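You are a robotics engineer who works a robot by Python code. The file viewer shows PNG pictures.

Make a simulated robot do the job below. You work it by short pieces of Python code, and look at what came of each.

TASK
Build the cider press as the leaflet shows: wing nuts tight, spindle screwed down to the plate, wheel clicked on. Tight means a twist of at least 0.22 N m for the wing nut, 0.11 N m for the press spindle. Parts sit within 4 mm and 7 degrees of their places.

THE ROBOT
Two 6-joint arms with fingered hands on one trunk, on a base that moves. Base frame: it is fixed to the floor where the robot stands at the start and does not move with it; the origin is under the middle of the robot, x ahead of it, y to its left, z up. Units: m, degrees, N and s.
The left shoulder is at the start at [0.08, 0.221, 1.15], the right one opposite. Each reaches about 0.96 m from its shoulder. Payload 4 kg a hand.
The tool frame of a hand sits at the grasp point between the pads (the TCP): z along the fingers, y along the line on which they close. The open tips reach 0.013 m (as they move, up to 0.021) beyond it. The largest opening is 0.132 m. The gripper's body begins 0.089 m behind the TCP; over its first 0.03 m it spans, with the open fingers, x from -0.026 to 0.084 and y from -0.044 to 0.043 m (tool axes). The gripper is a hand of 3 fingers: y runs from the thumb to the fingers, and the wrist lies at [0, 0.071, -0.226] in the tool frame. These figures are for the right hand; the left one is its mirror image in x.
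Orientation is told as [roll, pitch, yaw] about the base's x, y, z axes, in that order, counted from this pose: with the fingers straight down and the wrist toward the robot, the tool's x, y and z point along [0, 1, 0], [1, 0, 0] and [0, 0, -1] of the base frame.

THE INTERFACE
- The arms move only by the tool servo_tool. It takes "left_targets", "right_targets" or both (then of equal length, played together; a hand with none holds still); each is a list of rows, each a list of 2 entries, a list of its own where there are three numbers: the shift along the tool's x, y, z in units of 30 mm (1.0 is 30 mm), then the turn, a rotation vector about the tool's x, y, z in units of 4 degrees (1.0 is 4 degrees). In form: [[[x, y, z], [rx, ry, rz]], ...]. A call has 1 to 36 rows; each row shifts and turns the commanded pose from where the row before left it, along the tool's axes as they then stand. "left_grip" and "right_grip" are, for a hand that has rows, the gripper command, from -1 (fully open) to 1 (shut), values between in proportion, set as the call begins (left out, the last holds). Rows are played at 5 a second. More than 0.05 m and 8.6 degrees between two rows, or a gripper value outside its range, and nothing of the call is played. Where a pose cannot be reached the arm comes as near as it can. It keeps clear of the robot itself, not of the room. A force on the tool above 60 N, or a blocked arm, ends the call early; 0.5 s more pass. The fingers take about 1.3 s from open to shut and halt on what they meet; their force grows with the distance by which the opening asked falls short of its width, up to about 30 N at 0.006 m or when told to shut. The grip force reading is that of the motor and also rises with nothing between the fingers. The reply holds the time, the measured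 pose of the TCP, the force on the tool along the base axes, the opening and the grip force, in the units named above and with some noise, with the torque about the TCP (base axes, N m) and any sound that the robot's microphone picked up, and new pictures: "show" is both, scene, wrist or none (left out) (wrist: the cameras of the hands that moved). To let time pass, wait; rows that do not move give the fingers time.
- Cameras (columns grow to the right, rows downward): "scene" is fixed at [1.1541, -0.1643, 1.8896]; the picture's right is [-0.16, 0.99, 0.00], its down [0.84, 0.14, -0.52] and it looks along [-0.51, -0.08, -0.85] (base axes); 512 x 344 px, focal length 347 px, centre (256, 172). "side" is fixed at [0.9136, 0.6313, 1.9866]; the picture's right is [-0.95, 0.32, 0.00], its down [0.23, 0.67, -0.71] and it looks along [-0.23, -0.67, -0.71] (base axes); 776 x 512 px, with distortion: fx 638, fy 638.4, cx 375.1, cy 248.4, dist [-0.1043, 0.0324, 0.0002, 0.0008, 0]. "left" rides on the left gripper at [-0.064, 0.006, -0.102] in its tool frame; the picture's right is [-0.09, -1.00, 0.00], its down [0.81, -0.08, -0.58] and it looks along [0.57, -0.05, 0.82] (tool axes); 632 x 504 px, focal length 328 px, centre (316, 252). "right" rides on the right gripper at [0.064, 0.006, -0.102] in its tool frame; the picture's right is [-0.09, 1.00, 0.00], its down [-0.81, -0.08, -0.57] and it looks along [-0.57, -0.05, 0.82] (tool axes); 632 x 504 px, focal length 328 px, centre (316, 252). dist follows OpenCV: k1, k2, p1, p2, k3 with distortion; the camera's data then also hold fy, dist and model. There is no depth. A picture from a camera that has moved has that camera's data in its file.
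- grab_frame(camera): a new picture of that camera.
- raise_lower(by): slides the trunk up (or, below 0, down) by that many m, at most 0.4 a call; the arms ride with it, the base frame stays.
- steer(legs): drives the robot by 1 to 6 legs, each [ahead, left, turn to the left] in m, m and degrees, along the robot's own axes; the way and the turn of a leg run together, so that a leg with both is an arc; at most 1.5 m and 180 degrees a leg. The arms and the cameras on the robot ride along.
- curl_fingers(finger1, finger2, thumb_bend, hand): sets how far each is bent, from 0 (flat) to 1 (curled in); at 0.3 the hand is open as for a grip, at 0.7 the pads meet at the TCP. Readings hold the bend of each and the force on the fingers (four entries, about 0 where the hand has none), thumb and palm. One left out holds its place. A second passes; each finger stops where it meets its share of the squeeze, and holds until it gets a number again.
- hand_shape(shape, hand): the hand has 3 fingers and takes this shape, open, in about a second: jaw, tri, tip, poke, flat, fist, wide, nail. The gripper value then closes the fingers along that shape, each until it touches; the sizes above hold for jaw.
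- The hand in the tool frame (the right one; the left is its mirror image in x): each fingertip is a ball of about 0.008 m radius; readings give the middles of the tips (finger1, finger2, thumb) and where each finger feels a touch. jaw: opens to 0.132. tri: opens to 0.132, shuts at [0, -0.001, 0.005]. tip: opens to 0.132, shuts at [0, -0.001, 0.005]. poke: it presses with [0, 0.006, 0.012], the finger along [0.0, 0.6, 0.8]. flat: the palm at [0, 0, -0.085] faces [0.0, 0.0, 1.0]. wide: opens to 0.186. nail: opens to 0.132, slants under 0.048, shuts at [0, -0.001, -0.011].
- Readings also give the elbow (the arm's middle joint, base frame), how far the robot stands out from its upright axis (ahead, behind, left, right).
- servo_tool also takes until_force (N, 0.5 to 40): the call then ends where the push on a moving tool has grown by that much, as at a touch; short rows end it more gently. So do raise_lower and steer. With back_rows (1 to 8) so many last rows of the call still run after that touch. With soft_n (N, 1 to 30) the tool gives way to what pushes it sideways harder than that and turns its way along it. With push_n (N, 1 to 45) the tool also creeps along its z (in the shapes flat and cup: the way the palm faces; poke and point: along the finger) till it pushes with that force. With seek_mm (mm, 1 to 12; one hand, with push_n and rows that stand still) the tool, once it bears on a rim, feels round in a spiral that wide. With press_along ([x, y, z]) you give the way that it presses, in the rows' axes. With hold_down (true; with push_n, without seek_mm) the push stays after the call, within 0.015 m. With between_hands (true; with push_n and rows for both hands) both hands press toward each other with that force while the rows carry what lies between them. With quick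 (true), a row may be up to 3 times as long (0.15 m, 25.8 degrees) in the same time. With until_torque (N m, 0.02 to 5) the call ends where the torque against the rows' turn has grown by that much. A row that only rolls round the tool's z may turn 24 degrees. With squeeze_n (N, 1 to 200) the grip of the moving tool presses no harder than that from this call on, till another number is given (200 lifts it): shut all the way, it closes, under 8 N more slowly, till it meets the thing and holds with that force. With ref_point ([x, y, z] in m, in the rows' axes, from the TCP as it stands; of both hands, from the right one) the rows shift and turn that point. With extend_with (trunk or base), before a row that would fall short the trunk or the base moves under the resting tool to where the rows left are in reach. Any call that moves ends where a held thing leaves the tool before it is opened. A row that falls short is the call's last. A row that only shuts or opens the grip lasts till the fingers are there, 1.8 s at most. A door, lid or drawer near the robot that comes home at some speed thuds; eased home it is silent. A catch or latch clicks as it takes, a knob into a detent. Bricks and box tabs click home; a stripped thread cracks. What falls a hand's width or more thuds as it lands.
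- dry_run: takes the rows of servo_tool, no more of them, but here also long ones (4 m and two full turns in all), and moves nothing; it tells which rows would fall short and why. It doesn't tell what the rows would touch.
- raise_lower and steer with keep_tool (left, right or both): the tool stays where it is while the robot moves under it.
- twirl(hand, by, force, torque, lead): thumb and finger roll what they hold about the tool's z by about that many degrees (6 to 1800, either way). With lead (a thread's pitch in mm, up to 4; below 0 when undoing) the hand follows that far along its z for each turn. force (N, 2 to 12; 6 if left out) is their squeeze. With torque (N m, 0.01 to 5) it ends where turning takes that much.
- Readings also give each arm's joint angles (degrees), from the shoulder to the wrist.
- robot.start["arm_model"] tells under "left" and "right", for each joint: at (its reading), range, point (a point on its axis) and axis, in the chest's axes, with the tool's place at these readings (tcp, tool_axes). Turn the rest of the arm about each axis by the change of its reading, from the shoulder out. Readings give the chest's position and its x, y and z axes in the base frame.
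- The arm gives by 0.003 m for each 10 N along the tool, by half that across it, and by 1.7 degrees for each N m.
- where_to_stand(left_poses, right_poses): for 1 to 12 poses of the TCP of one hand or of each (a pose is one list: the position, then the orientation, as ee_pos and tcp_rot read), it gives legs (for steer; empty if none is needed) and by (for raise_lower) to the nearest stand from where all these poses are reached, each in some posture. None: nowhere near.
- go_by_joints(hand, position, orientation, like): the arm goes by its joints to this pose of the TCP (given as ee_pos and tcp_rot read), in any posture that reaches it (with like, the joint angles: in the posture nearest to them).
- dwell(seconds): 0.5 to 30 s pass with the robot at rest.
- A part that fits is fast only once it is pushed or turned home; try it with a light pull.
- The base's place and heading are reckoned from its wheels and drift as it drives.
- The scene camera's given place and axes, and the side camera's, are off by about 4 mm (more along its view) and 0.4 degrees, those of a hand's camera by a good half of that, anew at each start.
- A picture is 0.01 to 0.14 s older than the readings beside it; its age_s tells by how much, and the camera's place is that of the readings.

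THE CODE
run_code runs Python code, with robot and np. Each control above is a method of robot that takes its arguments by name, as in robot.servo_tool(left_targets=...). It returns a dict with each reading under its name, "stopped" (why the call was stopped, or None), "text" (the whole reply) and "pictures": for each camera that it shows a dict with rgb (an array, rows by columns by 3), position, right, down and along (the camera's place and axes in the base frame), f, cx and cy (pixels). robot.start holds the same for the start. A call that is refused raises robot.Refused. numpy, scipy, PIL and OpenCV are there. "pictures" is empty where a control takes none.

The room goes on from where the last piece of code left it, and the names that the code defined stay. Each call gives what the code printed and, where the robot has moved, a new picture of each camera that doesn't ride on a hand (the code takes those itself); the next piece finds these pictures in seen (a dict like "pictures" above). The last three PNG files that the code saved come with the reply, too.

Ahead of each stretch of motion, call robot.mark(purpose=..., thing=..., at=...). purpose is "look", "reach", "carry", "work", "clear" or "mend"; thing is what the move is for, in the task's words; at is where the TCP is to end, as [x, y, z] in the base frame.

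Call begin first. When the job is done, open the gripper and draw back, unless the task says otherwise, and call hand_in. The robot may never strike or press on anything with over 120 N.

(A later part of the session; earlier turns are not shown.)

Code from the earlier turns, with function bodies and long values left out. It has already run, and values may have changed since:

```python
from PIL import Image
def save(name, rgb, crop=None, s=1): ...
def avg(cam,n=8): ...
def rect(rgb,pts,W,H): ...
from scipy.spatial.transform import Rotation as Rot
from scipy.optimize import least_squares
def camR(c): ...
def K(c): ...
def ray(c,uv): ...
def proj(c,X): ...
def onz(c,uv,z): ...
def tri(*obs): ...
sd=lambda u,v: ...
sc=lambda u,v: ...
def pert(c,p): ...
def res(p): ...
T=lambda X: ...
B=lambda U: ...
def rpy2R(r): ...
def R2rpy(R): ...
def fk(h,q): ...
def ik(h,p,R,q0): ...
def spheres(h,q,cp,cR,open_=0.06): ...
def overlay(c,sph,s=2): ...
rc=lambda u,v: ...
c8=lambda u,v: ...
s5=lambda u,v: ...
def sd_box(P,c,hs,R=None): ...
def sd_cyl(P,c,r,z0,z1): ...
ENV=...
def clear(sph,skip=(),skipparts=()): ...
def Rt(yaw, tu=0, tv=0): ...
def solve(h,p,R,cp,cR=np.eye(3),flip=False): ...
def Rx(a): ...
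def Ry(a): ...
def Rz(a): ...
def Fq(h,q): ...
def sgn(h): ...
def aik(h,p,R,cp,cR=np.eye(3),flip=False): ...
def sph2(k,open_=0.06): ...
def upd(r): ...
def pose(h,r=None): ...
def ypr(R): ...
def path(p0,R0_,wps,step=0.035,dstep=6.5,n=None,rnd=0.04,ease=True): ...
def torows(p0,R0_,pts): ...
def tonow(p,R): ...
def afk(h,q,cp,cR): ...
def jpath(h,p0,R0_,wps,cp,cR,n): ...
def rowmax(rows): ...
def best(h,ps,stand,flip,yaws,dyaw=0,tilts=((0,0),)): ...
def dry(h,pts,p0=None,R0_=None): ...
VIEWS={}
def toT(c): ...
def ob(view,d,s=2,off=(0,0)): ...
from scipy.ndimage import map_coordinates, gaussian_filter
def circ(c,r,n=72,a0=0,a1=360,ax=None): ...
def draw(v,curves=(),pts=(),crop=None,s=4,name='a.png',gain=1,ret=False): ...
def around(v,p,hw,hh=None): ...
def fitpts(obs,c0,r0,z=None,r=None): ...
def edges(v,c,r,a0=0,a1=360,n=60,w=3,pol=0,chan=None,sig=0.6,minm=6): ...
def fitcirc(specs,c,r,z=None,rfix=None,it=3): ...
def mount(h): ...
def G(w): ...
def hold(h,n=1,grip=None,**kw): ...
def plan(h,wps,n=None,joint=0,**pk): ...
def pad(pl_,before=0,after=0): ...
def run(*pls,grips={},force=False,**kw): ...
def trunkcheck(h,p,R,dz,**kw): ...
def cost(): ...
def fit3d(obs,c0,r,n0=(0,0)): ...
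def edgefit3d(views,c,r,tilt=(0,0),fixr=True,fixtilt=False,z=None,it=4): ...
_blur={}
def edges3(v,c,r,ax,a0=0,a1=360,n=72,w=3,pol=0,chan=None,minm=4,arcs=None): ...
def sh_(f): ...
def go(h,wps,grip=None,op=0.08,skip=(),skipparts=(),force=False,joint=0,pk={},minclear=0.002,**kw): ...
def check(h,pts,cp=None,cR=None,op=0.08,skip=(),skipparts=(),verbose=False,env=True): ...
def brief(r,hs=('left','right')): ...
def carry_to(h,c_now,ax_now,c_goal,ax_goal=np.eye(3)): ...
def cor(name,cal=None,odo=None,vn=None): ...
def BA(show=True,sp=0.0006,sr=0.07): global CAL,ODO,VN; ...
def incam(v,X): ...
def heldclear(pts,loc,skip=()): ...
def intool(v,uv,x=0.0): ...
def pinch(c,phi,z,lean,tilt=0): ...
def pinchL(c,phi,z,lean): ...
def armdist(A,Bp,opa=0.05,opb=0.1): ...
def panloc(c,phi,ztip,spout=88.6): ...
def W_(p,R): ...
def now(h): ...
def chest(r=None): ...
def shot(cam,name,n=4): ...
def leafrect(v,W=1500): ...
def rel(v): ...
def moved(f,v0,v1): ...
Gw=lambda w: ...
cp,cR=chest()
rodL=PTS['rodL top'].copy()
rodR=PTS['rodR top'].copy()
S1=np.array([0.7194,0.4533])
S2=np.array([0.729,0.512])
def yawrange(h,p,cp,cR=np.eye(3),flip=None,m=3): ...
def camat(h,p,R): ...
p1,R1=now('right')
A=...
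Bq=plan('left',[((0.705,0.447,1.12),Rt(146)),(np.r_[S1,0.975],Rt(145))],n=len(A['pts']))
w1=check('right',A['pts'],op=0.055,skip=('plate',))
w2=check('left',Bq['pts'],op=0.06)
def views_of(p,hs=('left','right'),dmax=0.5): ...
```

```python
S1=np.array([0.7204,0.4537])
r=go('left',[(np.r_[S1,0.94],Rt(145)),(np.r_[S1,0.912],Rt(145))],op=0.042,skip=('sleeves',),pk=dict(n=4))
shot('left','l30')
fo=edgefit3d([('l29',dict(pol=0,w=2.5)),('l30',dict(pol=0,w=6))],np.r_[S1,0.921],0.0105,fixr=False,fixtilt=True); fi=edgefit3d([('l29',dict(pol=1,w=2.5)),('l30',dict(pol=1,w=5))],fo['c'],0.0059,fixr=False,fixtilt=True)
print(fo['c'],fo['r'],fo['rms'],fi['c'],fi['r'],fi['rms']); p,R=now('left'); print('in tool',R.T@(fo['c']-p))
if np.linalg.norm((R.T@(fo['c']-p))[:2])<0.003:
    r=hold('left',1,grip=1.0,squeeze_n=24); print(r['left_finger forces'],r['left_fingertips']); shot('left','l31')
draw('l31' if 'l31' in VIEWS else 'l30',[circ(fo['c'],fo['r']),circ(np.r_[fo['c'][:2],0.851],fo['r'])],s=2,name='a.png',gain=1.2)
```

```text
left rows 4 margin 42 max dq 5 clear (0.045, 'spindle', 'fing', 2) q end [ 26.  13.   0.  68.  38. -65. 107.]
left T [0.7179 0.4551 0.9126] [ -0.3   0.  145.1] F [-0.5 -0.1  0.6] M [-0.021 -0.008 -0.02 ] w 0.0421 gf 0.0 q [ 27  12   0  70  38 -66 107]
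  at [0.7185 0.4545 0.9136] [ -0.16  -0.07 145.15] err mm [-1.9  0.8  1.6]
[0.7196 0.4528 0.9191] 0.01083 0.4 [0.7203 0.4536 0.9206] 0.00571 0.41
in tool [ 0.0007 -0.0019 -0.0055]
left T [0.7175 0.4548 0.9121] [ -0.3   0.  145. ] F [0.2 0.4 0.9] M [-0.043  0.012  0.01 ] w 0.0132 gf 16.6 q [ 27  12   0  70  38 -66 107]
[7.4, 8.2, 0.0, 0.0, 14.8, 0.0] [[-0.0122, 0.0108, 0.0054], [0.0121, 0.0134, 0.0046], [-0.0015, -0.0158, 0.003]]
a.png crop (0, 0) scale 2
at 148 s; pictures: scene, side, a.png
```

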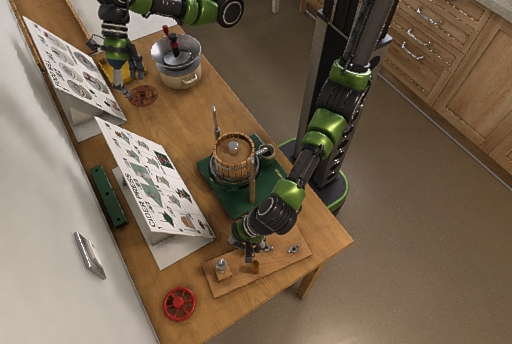

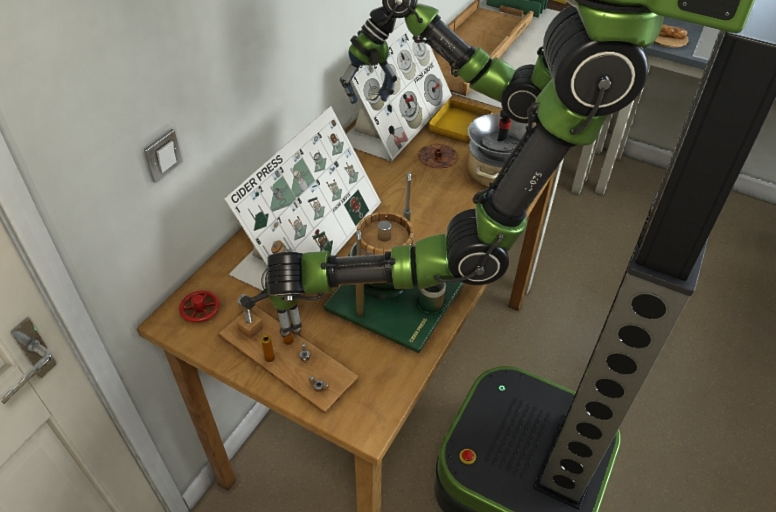

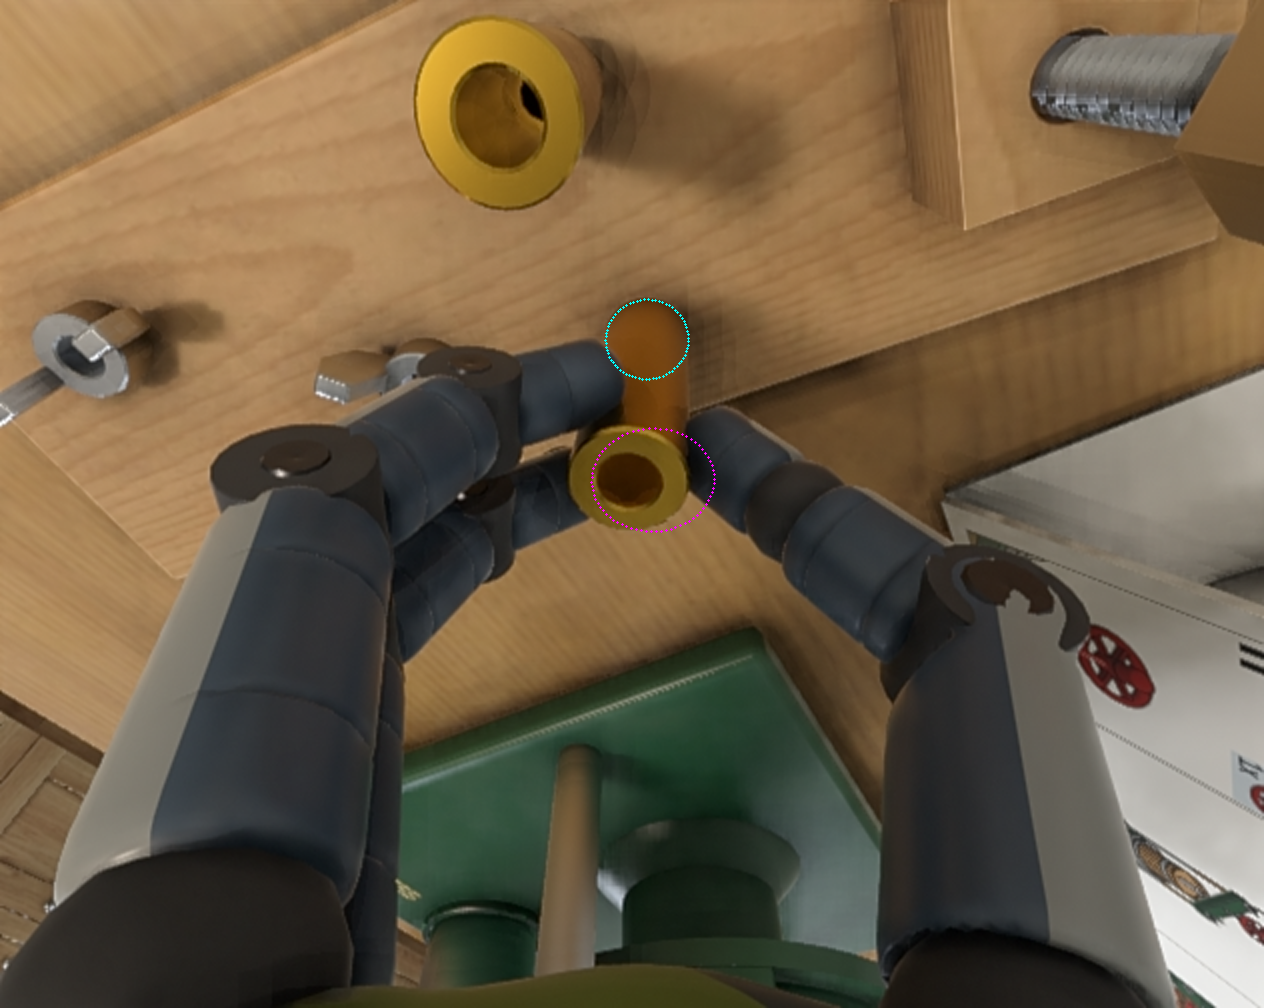

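```python
def cyl_sil(cam,a,b,r,n=12,t0=0.05,t1=0.95):
    out=[]; ax=(b-a)/np.linalg.norm(b-a)
    for s in (-1,1):
        P=[]
        for t in np.linspace(t0,t1,n):
            c=a+(b-a)*t; d=cam['position']-c; d-=ax*(d@ax); D=np.linalg.norm(d); d/=D; e=np.cross(ax,d)
            P.append(c+r*(d*r/D+s*e*np.sqrt(1-(r/D)**2)))
        out.append(np.array(P))
    return out
c=cor('l31'); x=onz(c,np.array([629,478])/2,0.920)
ft_=edgefit3d([('l31',dict(pol=0,w=3))],x,0.0108,fixr=True,fixtilt=True,z=0.920); fi_=edgefit3d([('l31',dict(pol=1,w=3))],x,0.0058,fixr=True,fixtilt=True,z=0.920)
ft2=edgefit3d([('l31',dict(pol=0,w=3))],x,0.0108,fixr=True,fixtilt=True)
fbo=edgefit3d([('l31',dict(pol=1,chan=[-0.5,0.5,0.7],minm=1,w=4,arcs=[(-20,110)]))],np.r_[fo['c'][:2],0.85],0.0108,fixr=True,fixtilt=True,z=0.850)
print(ft_['c'],fi_['c'],ft2['c'],fbo['c'],fbo['rms'])
draw('l31',[circ(ft_['c'],0.0108),circ(fbo['c'],0.0108)]+cyl_sil(c,ft_['c'],fbo['c'],0.0108),crop=(270,130,380,280),s=8,name='a.png',gain=1.3)
draw('l30',[circ(fo['c'],0.0108),circ(np.r_[fo['c'][:2],0.85],0.0108)],crop=(270,130,380,280),s=8,name='b.png',gain=1.3)
```

```text
[0.7163 0.4556 0.92  ] [0.7164 0.4557 0.92  ] [0.7158 0.4548 0.9185] [0.7196 0.453  0.85  ] 0.12
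a.png crop (270, 130) scale 8
b.png crop (270, 130) scale 8
at 148 s; pictures: a.png, b.png
```

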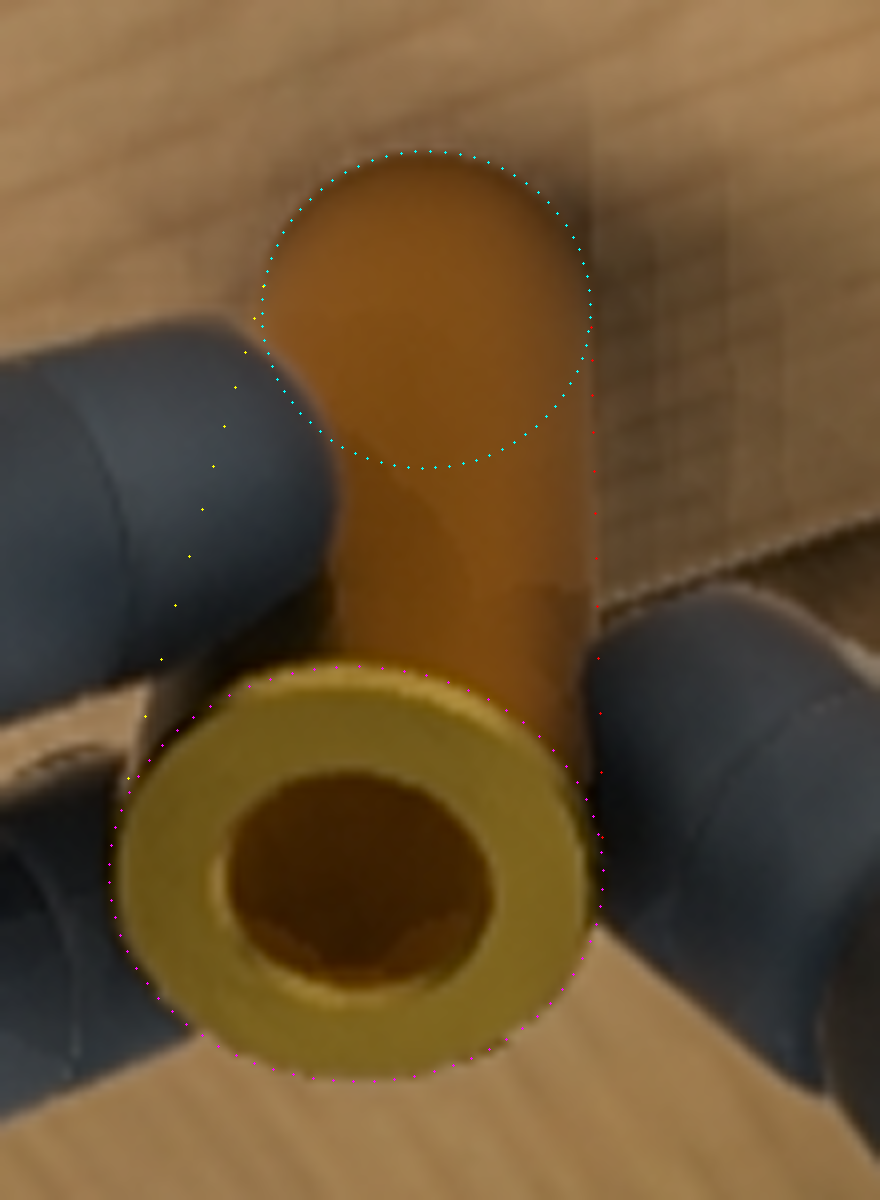

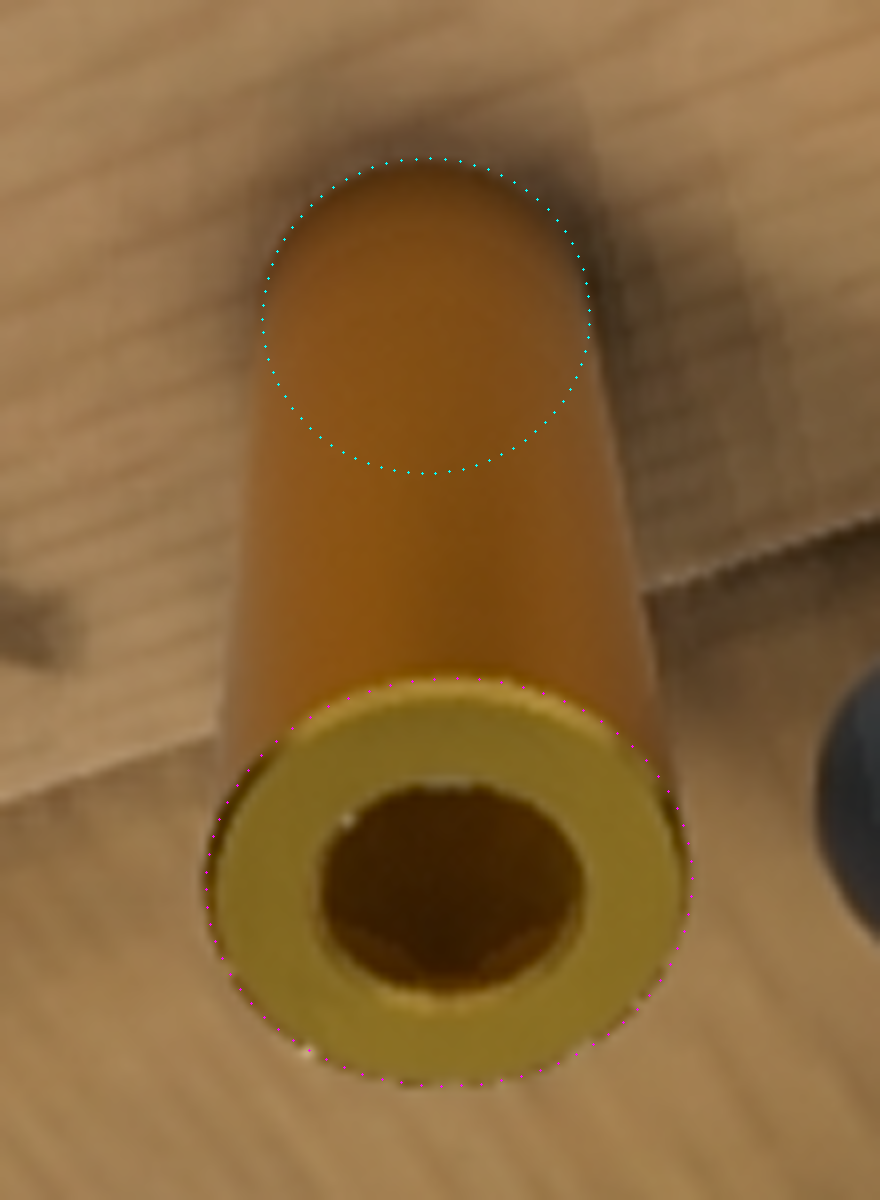

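```python
def align(n,goal=np.array([0,0,1.])):
    n=n/np.linalg.norm(n); rv=np.cross(n,goal); s=np.linalg.norm(rv)
    return Rot.from_rotvec(rv/max(s,1e-12)*np.arctan2(s,n@goal)).as_matrix()
def totool(v,x): p,R=rel(v); return R.T@(np.array(x)-p)
def fromtool(v,x): p,R=rel(v); return p+R@np.array(x)
top_t=totool('l31',[0.7160,0.4552,0.9192]); bot_t=totool('l31',fbo['c']); print(top_t,bot_t)
def sleeve_pose(top_t,bot_t,yaw,goal):
    R=Rt(yaw); R=align(R@(top_t-bot_t))@R; return np.array(goal)-R@bot_t,R
pg,Rg=sleeve_pose(top_t,bot_t,145,rodL+[0,0,0.009]); print(pg,ypr(Rg))
p1,R1=now('left')
loc=[(bot_t+(top_t-bot_t)*t,0.011) for t in np.linspace(0.1,1,6)]
wps=[(p1+[0,0,0.08],R1),((0.69,0.41,1.15),Rg),(pg+[0.025,0.03,0.014],Rg),(pg,Rg)]
pts=path(p1,R1,wps,step=0.04,rnd=0.03); w0=check('left',pts,op=0.02,skip=('sleeves',)); w=heldclear(pts,loc,skip=('sleeves','table'))
robot.mark(purpose='carry',thing='sleeve',at=list(B(np.r_[rodL[:2],1.07])))
if w>0.002:
    r=go('left',wps,op=0.02,skip=('sleeves',),pk=dict(step=0.04,rnd=0.03))
    shot('left','l32'); shot('right','r38')
    a,b=fromtool('l32',top_t),fromtool('l32',bot_t); print(a,b)
    draw('l32',[circ(a,0.0108),circ(b,0.0108),circ(rodL,0.005),circ(np.r_[rodL[:2],1.007],0.009)],crop=(260,100,380,280),s=7,name='a.png',gain=1.2)
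    draw('r38',[circ(a,0.0108),circ(b,0.0108),circ(rodL,0.005)],crop=(190,420,280,504),s=10,name='b.png',gain=1.2)
```

```text
[ 0.0004  0.0024 -0.0061] [ 0.0003 -0.0019  0.0631]
[0.6166 0.3157 1.1876] [  0.06  -3.5  145.  ]
left rows 12 margin 9 max dq 7 clear (0.051, 'spindle', 'fing', 0) q end [  10.    1.    0.  132.   26. -105.  148.]
held clear (0.004, 'rods', 'held', 11)
left rows 12 margin 9 max dq 7 clear (0.051, 'spindle', 'fing', 0) q end [  10.    1.    0.  132.   26. -105.  148.]
left T [0.616  0.3151 1.1855] [  0.1  -3.5 145. ] F [-0.9 -0.9 -1.5] M [ 0.043 -0.012  0.   ] w 0.0133 gf 23.8 q [  10    1    0  133   26 -104  148]
  at [0.6188 0.3143 1.1869] [  0.08  -3.53 144.99] err mm [ 2.2 -1.5 -0.8]
[0.6169 0.3151 1.1931] [0.6169 0.3151 1.1238]
a.png crop (260, 100) scale 7
b.png crop (190, 420) scale 10
at 151 s; pictures: scene, side, a.png, b.png
```

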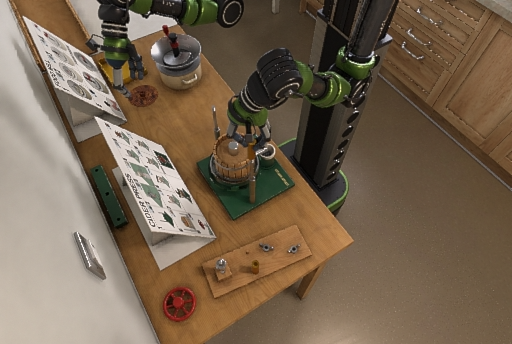

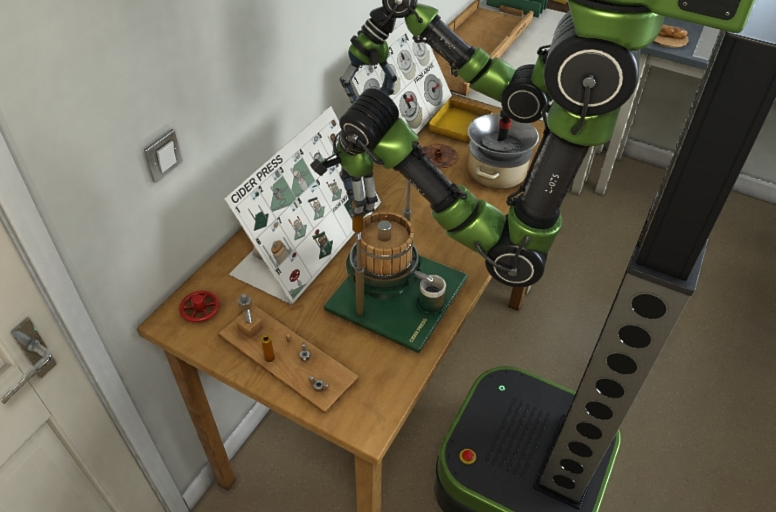

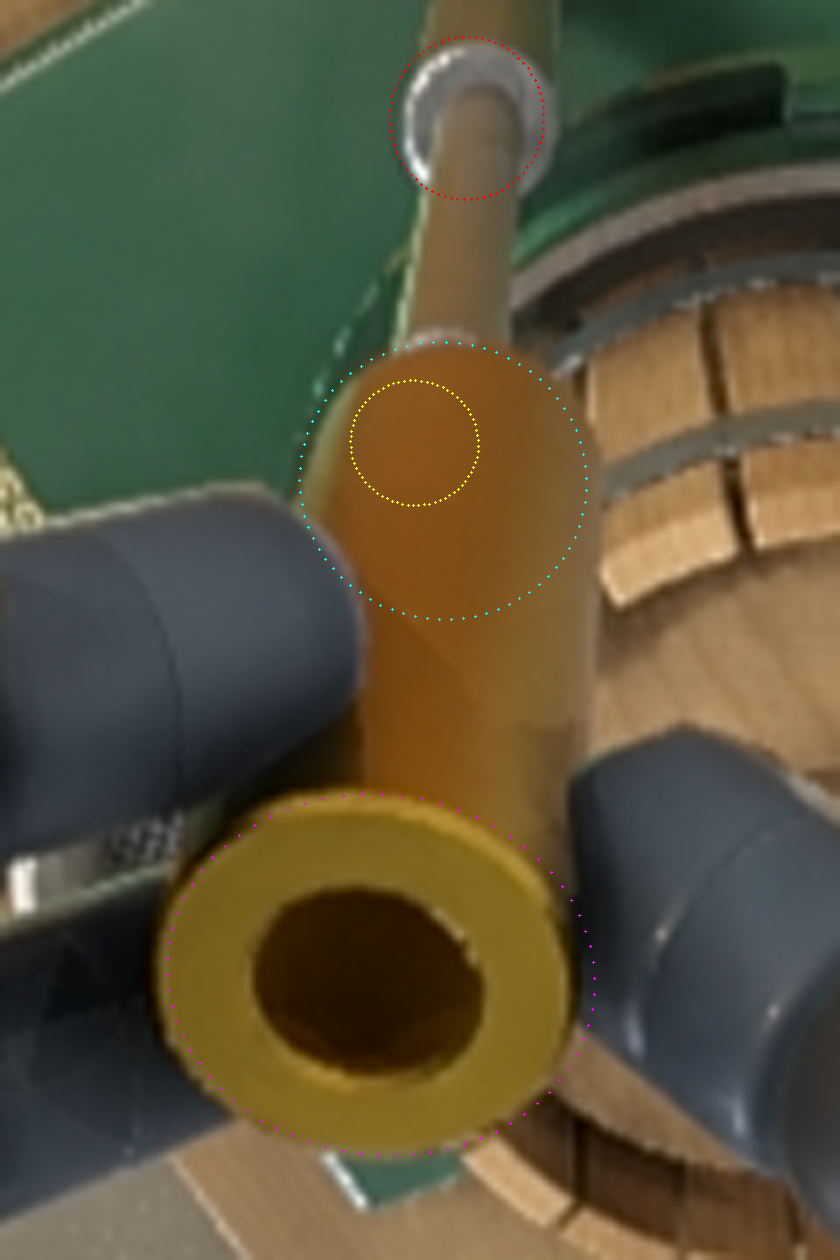

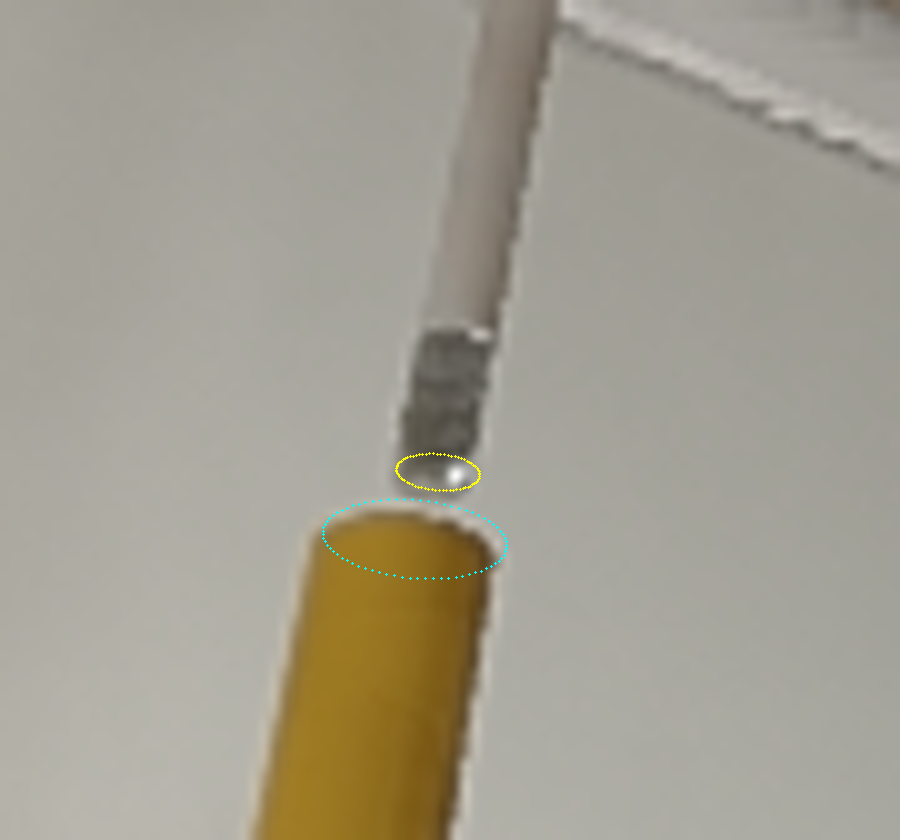

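```python
def sil_edges(v,a,b,r,t0=0.05,t1=0.95,n=14,w=3,sides=(0,1),pol=0,chan=None,minm=2):
    cam=cor(v)
    if v not in _blur or _blur[v][0] is not cam['rgb']: _blur[v]=(cam['rgb'],np.stack([gaussian_filter(cam['rgb'][...,k].astype(float),0.4) for k in range(3)],-1))
    img=_blur[v][1]; S2_=[proj(cam,P) for P in cyl_sil(cam,a,b,r,n,t0,t1)]; ts=np.arange(-w,w+.01,0.1); out=[]
    for s in sides:
        Q=S2_[s]; t=Q[-1]-Q[0]; nn=np.array([t[1],-t[0]]); nn/=np.linalg.norm(nn)
        if nn@(Q[0]-S2_[1-s][0])<0: nn=-nn
        for q in Q:
            S=q+ts[:,None]*nn-0.5
            if S.min()<1 or S[:,0].max()>img.shape[1]-2 or S[:,1].max()>img.shape[0]-2: continue
            pr=np.stack([map_coordinates(img[...,k],[S[:,1],S[:,0]],order=3,prefilter=False) for k in range(3)],1); g=np.gradient(pr,0.1,axis=0)
            m=np.linalg.norm(g,axis=1) if pol==0 else pol*(g@(np.array(chan) if chan is not None else np.ones(3)/3**.5)); i=m.argmax()
            if 0<i<len(ts)-1 and m[i]>minm: out.append((s,q+ts[i]*nn))
    return out
def cylfit(specs,a,b,r,vertical=False,fixr=True,it=3,extra=None):
    """a,b: ends (z fixed). specs: [(view,kw)]"""
    a=np.array(a,float);b=np.array(b,float)
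    for k in range(it):
        obs=[(cor(v),sil_edges(v,a,b,r,**kw)) for v,kw in specs]
        def un(d):
            aa=a+[d[0]*1e-3,d[1]*1e-3,0]; bb=b+([d[0]*1e-3,d[1]*1e-3,0] if vertical else [d[2]*1e-3,d[3]*1e-3,0]); return aa,bb,(r if fixr else r+d[4]*1e-3)
        def f(d):
            aa,bb,rr=un(d); o=[]
            for cam,E in obs:
                L=[proj(cam,P) for P in cyl_sil(cam,aa,bb,rr,2,0,1)]
                for s,uv in E:
                    t=L[s][1]-L[s][0]; w_=uv-L[s][0]; o.append((t[0]*w_[1]-t[1]*w_[0])/np.linalg.norm(t))
            return np.r_[o,0.03*d,extra(aa,bb) if extra else []]
        s=least_squares(f,np.zeros(5),loss='soft_l1',f_scale=0.3,jac='3-point'); a,b,r=un(s.x)
    return dict(a=a,b=b,r=round(float(r),5),rms=round(float(np.median(np.abs(s.fun))),2),n=[len(o[1]) for o in obs])
def sleeve_vs_rod(lv,rv,rod,top_t,bot_t,rodr=0.0049):
    a,b=fromtool(lv,top_t),fromtool(lv,bot_t)
    ft=edgefit3d([(lv,dict(pol=0,w=4))],a,0.0108,fixr=True,fixtilt=True,z=a[2])
    fs=cylfit([(lv,dict(t0=0.5,t1=1.0,w=3,sides=(0,))),(lv,dict(t0=0.85,t1=1.0,w=3,sides=(1,),n=6)),(rv,dict(t0=0.45,t1=0.97,w=3))],ft['c'],b,0.0108,extra=lambda aa,bb:(aa-ft['c'])[:2]*1000*np.array([0.0,0.0]))
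    fr=cylfit([(lv,dict(t0=0.25,t1=0.9,w=2.5)),(rv,dict(t0=0.05,t1=0.9,w=2.5))],rod,np.r_[rod[:2],1.007],rodr,vertical=False,fixr=False)
    print('top(l)',ft['c'],'\nsleeve',fs,'\nrod',fr); return ft,fs,fr
ft,fs,fr=sleeve_vs_rod('l32','r38',rodL,top_t,bot_t)
def shw(lv,rv,fs,fr):
    ims=[]
    for v,hw,pp in((lv,75,fs['b']),(rv,38,fs['b'])):
        c=cor(v); im=draw(v,[np.vstack(cyl_sil(c,fs['a'],fs['b'],fs['r'],30,0,1)),np.vstack(cyl_sil(c,fr['a'],fr['b'],fr['r'],30,0,1)),circ(fs['b'],fs['r']),circ(fs['a'],fs['r'])],crop=around(v,pp,hw*0.7,hw),s=int(450/hw),gain=1.2,ret=True)
        ims.append(np.pad(im,((0,max(0,920-im.shape[0])),(0,0),(0,0)))[:920])
    Image.fromarray(np.hstack(ims)).save('a.png')
shw('l32','r38',fs,fr)
```

```text
top(l) [0.6163 0.3153 1.1931] 
sleeve {'a': array([0.6178, 0.3121, 1.1931]), 'b': array([0.6181, 0.3155, 1.1238]), 'r': 0.0108, 'rms': 0.18, 'n': [9, 6, 20]} 
rod {'a': array([0.6163, 0.3148, 1.1156]), 'b': array([0.616 , 0.3166, 1.007 ]), 'r': 0.00516, 'rms': 0.19, 'n': [27, 28]}
at 151 s; pictures: a.png
```

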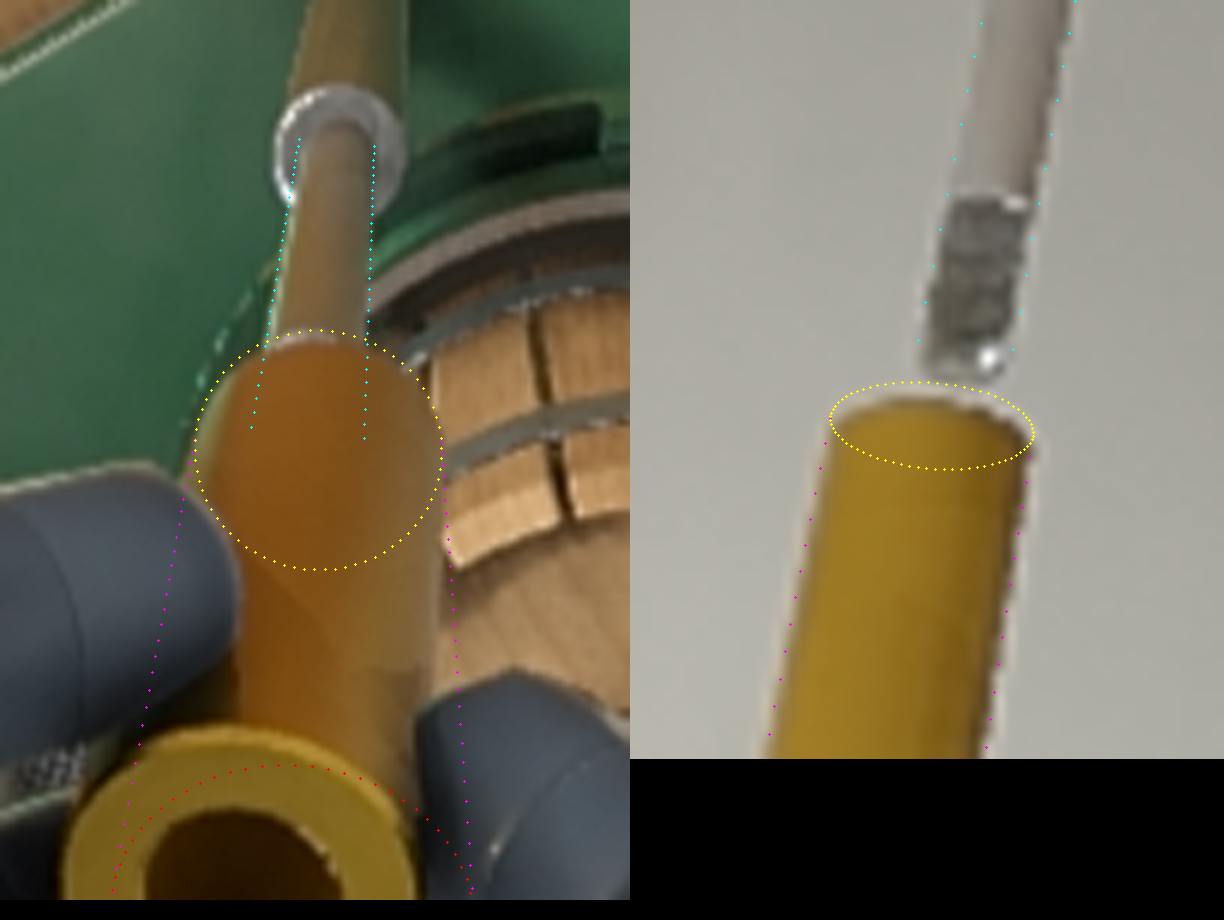

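```python
p1,R1=now('left')
r=go('left',[(p1+[-0.0019,-0.0008,-0.007],R1)],op=0.02,skip=('sleeves',),pk=dict(n=2))
shot('left','l33'); shot('right','r39')
ft,fs,fr=sleeve_vs_rod('l33','r39',rodL,top_t,bot_t); shw('l33','r39',fs,fr); print('offset mm',((fs['b']-fr['a'])*1000).round(1))
```

```text
left rows 2 margin 11 max dq 1 clear (0.049, 'rods', 'fing', 1) q end [  10.    1.    0.  131.   26. -103.  148.]
left T [0.6142 0.3146 1.1791] [  0.1  -3.5 145. ] F [-0.3  0.6 -1.9] M [-0.001  0.014 -0.01 ] w 0.0133 gf 24.2 q [  10    0    0  133   26 -103  147]
  at [0.6151 0.3145 1.1795] [  0.09  -3.47 144.99] err mm [-1.8  1.  -0.4]
top(l) [0.6127 0.3154 1.1857] 
sleeve {'a': array([0.6138, 0.3145, 1.1857]), 'b': array([0.6146, 0.3156, 1.1164]), 'r': 0.0108, 'rms': 0.14, 'n': [10, 6, 25]} 
rod {'a': array([0.6157, 0.3166, 1.1156]), 'b': array([0.6155, 0.3171, 1.007 ]), 'r': 0.00504, 'rms': 0.19, 'n': [25, 28]}
offset mm [-1.  -1.   0.8]
at 152 s; pictures: scene, side, a.png
```

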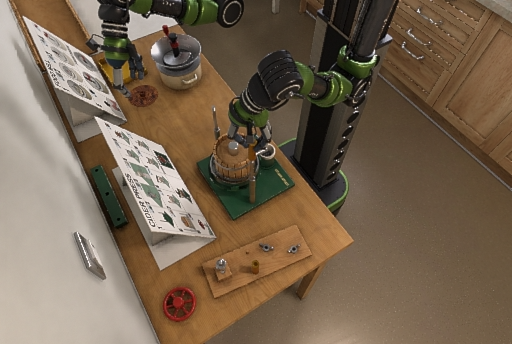

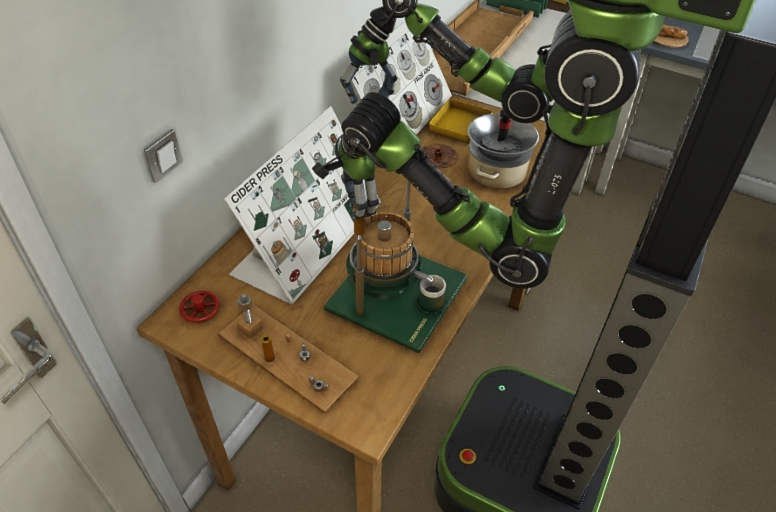

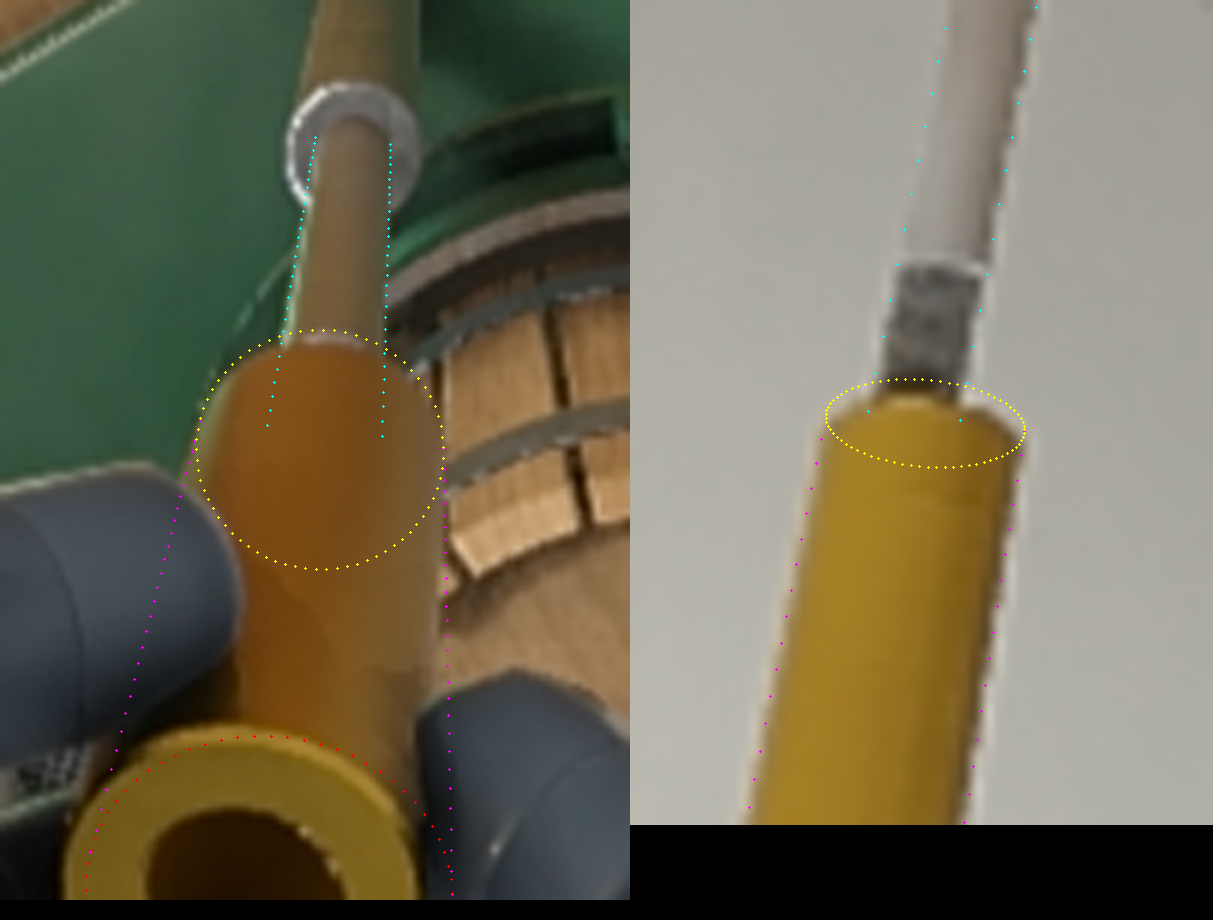

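```python
p1,R1=now('left'); d=np.array([0.0007,0.0003,0])
pts=[(p1+d+[0,0,-0.001],R1),(p1+d+[0,0,-0.004],R1),(p1+d+[0,0,-0.008],R1)]+[(p1+d+[0,0,-z],R1) for z in np.linspace(0.013,0.116,21)]
check('left',pts,op=0.02,skip=('sleeves','rods'))
r=upd(robot.servo_tool(left_targets=torows(p1,R1,pts),until_force=4)); brief(r,('left',))
shot('left','l34'); shot('right','r40')
a,b=fromtool('l34',top_t),fromtool('l34',bot_t); print(a,b)
draw('l34',[circ(a,0.0108),circ(b,0.0108)],crop=(200,100,440,400),s=3,name='a.png',gain=1.2)
draw('r40',[circ(a,0.0108),circ(b,0.0108),circ(rodL,0.005)],crop=(190,340,330,504),s=6,name='b.png',gain=1.2)
```

```text
left rows 24 margin 12 max dq 1 clear (0.033, 'basket', 'fing', 23) q end [ 10.  -8.   0. 119.  25. -84. 138.]
STOPPED: stopped in row 23 (left hand): the force on the tool changed by as much as was asked; the commanded pose now lies on the row's line, as far along as the tool got
left T [0.615  0.3156 1.0788] [  0.1  -3.5 145. ] F [ 2.7  0.8 -2.1] M [-0.021 -0.008 -0.01 ] w 0.013 gf 23.8 q [ 10  -8   0 121  25 -86 139]
[0.6136 0.3161 1.0857] [0.6135 0.3159 1.0163]
a.png crop (200, 100) scale 3
b.png crop (190, 340) scale 6
at 157 s; pictures: scene, side, a.png, b.png
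```

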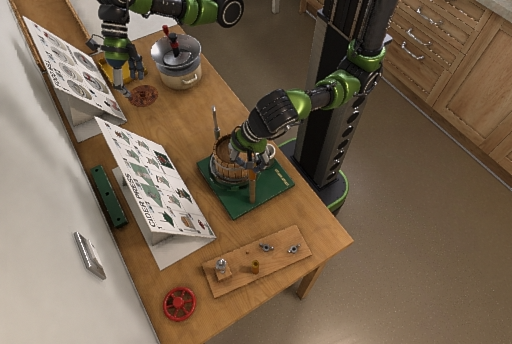

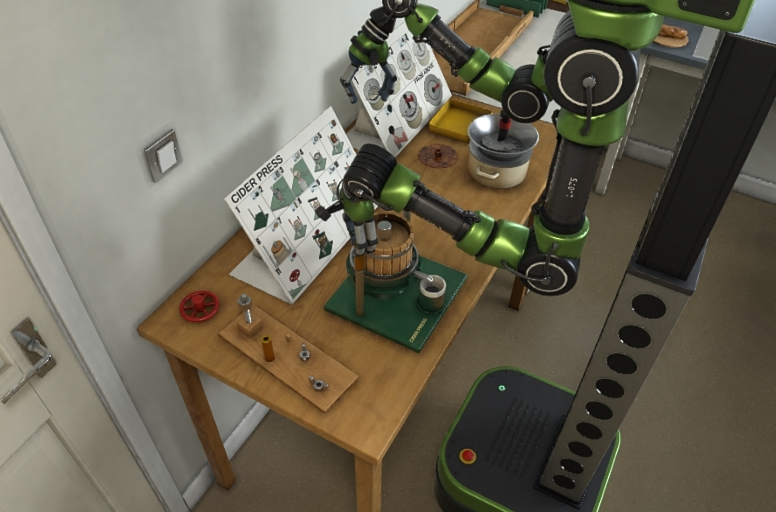

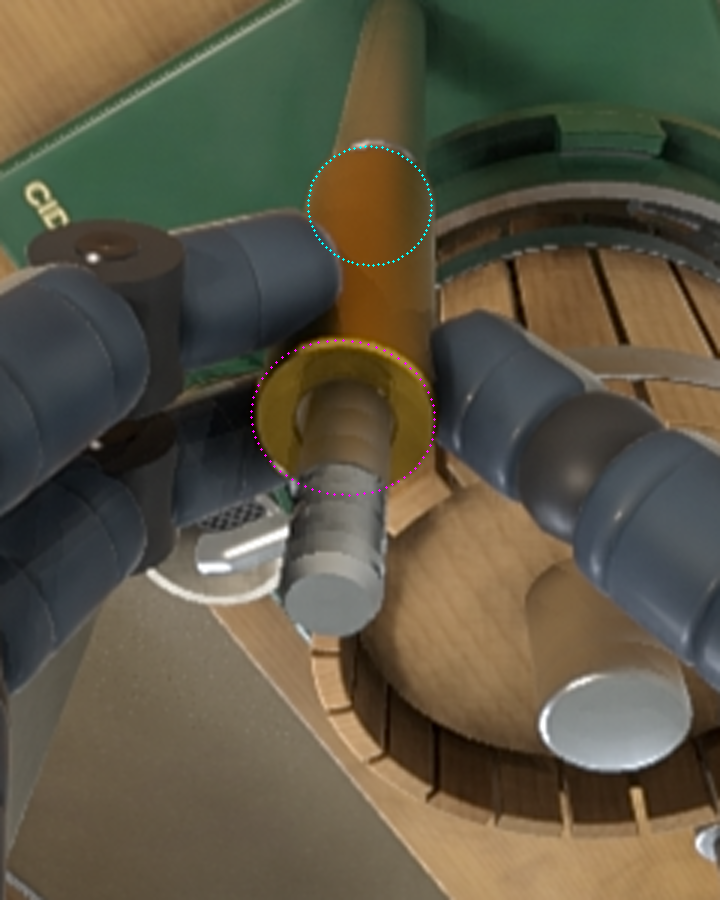

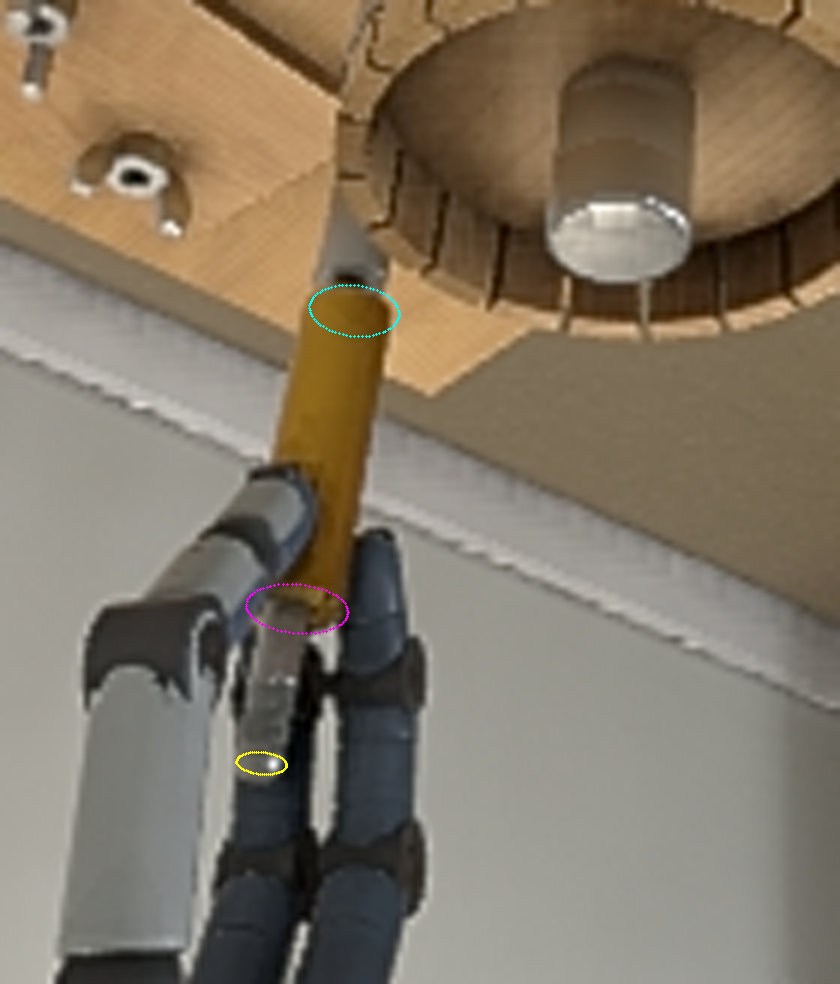

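```python
p1,R1=now('left'); d=np.array([0.0011,0.0003,0])
pts=[(p1+d+[0,0,-z],R1) for z in (0.002,0.005,0.008,0.010,0.012,0.014)]
r=upd(robot.servo_tool(left_targets=torows(p1,R1,pts),until_force=6)); brief(r,('left',))
shot('left','l35'); shot('right','r41')
a,b=fromtool('l35',top_t),fromtool('l35',bot_t); print(a,b)
draw('l35',[circ(a,0.0108),circ(b,0.0108),circ(rodL,0.005)],crop=(250,130,380,340),s=5,name='a.png',gain=1.2)
draw('r41',[circ(a,0.0108),circ(b,0.0108),circ(rodL,0.005)],crop=(190,340,330,504),s=6,name='b.png',gain=1.2)
```

```text
STOPPED: stopped in row 6 (left hand): the force on the tool changed by as much as was asked; the commanded pose now lies on the row's line, as far along as the tool got
left T [0.6172 0.3143 1.0721] [  0.1  -3.5 145. ] F [-0.2 -0.7 -0.1] M [-0.017  0.041  0.02 ] w 0.0134 gf 23.2 q [ 10  -8   0 120  25 -85 139]
[0.616  0.3167 1.0774] [0.6161 0.3167 1.0081]
a.png crop (250, 130) scale 5
b.png crop (190, 340) scale 6
at 159 s; pictures: scene, side, a.png, b.png
```

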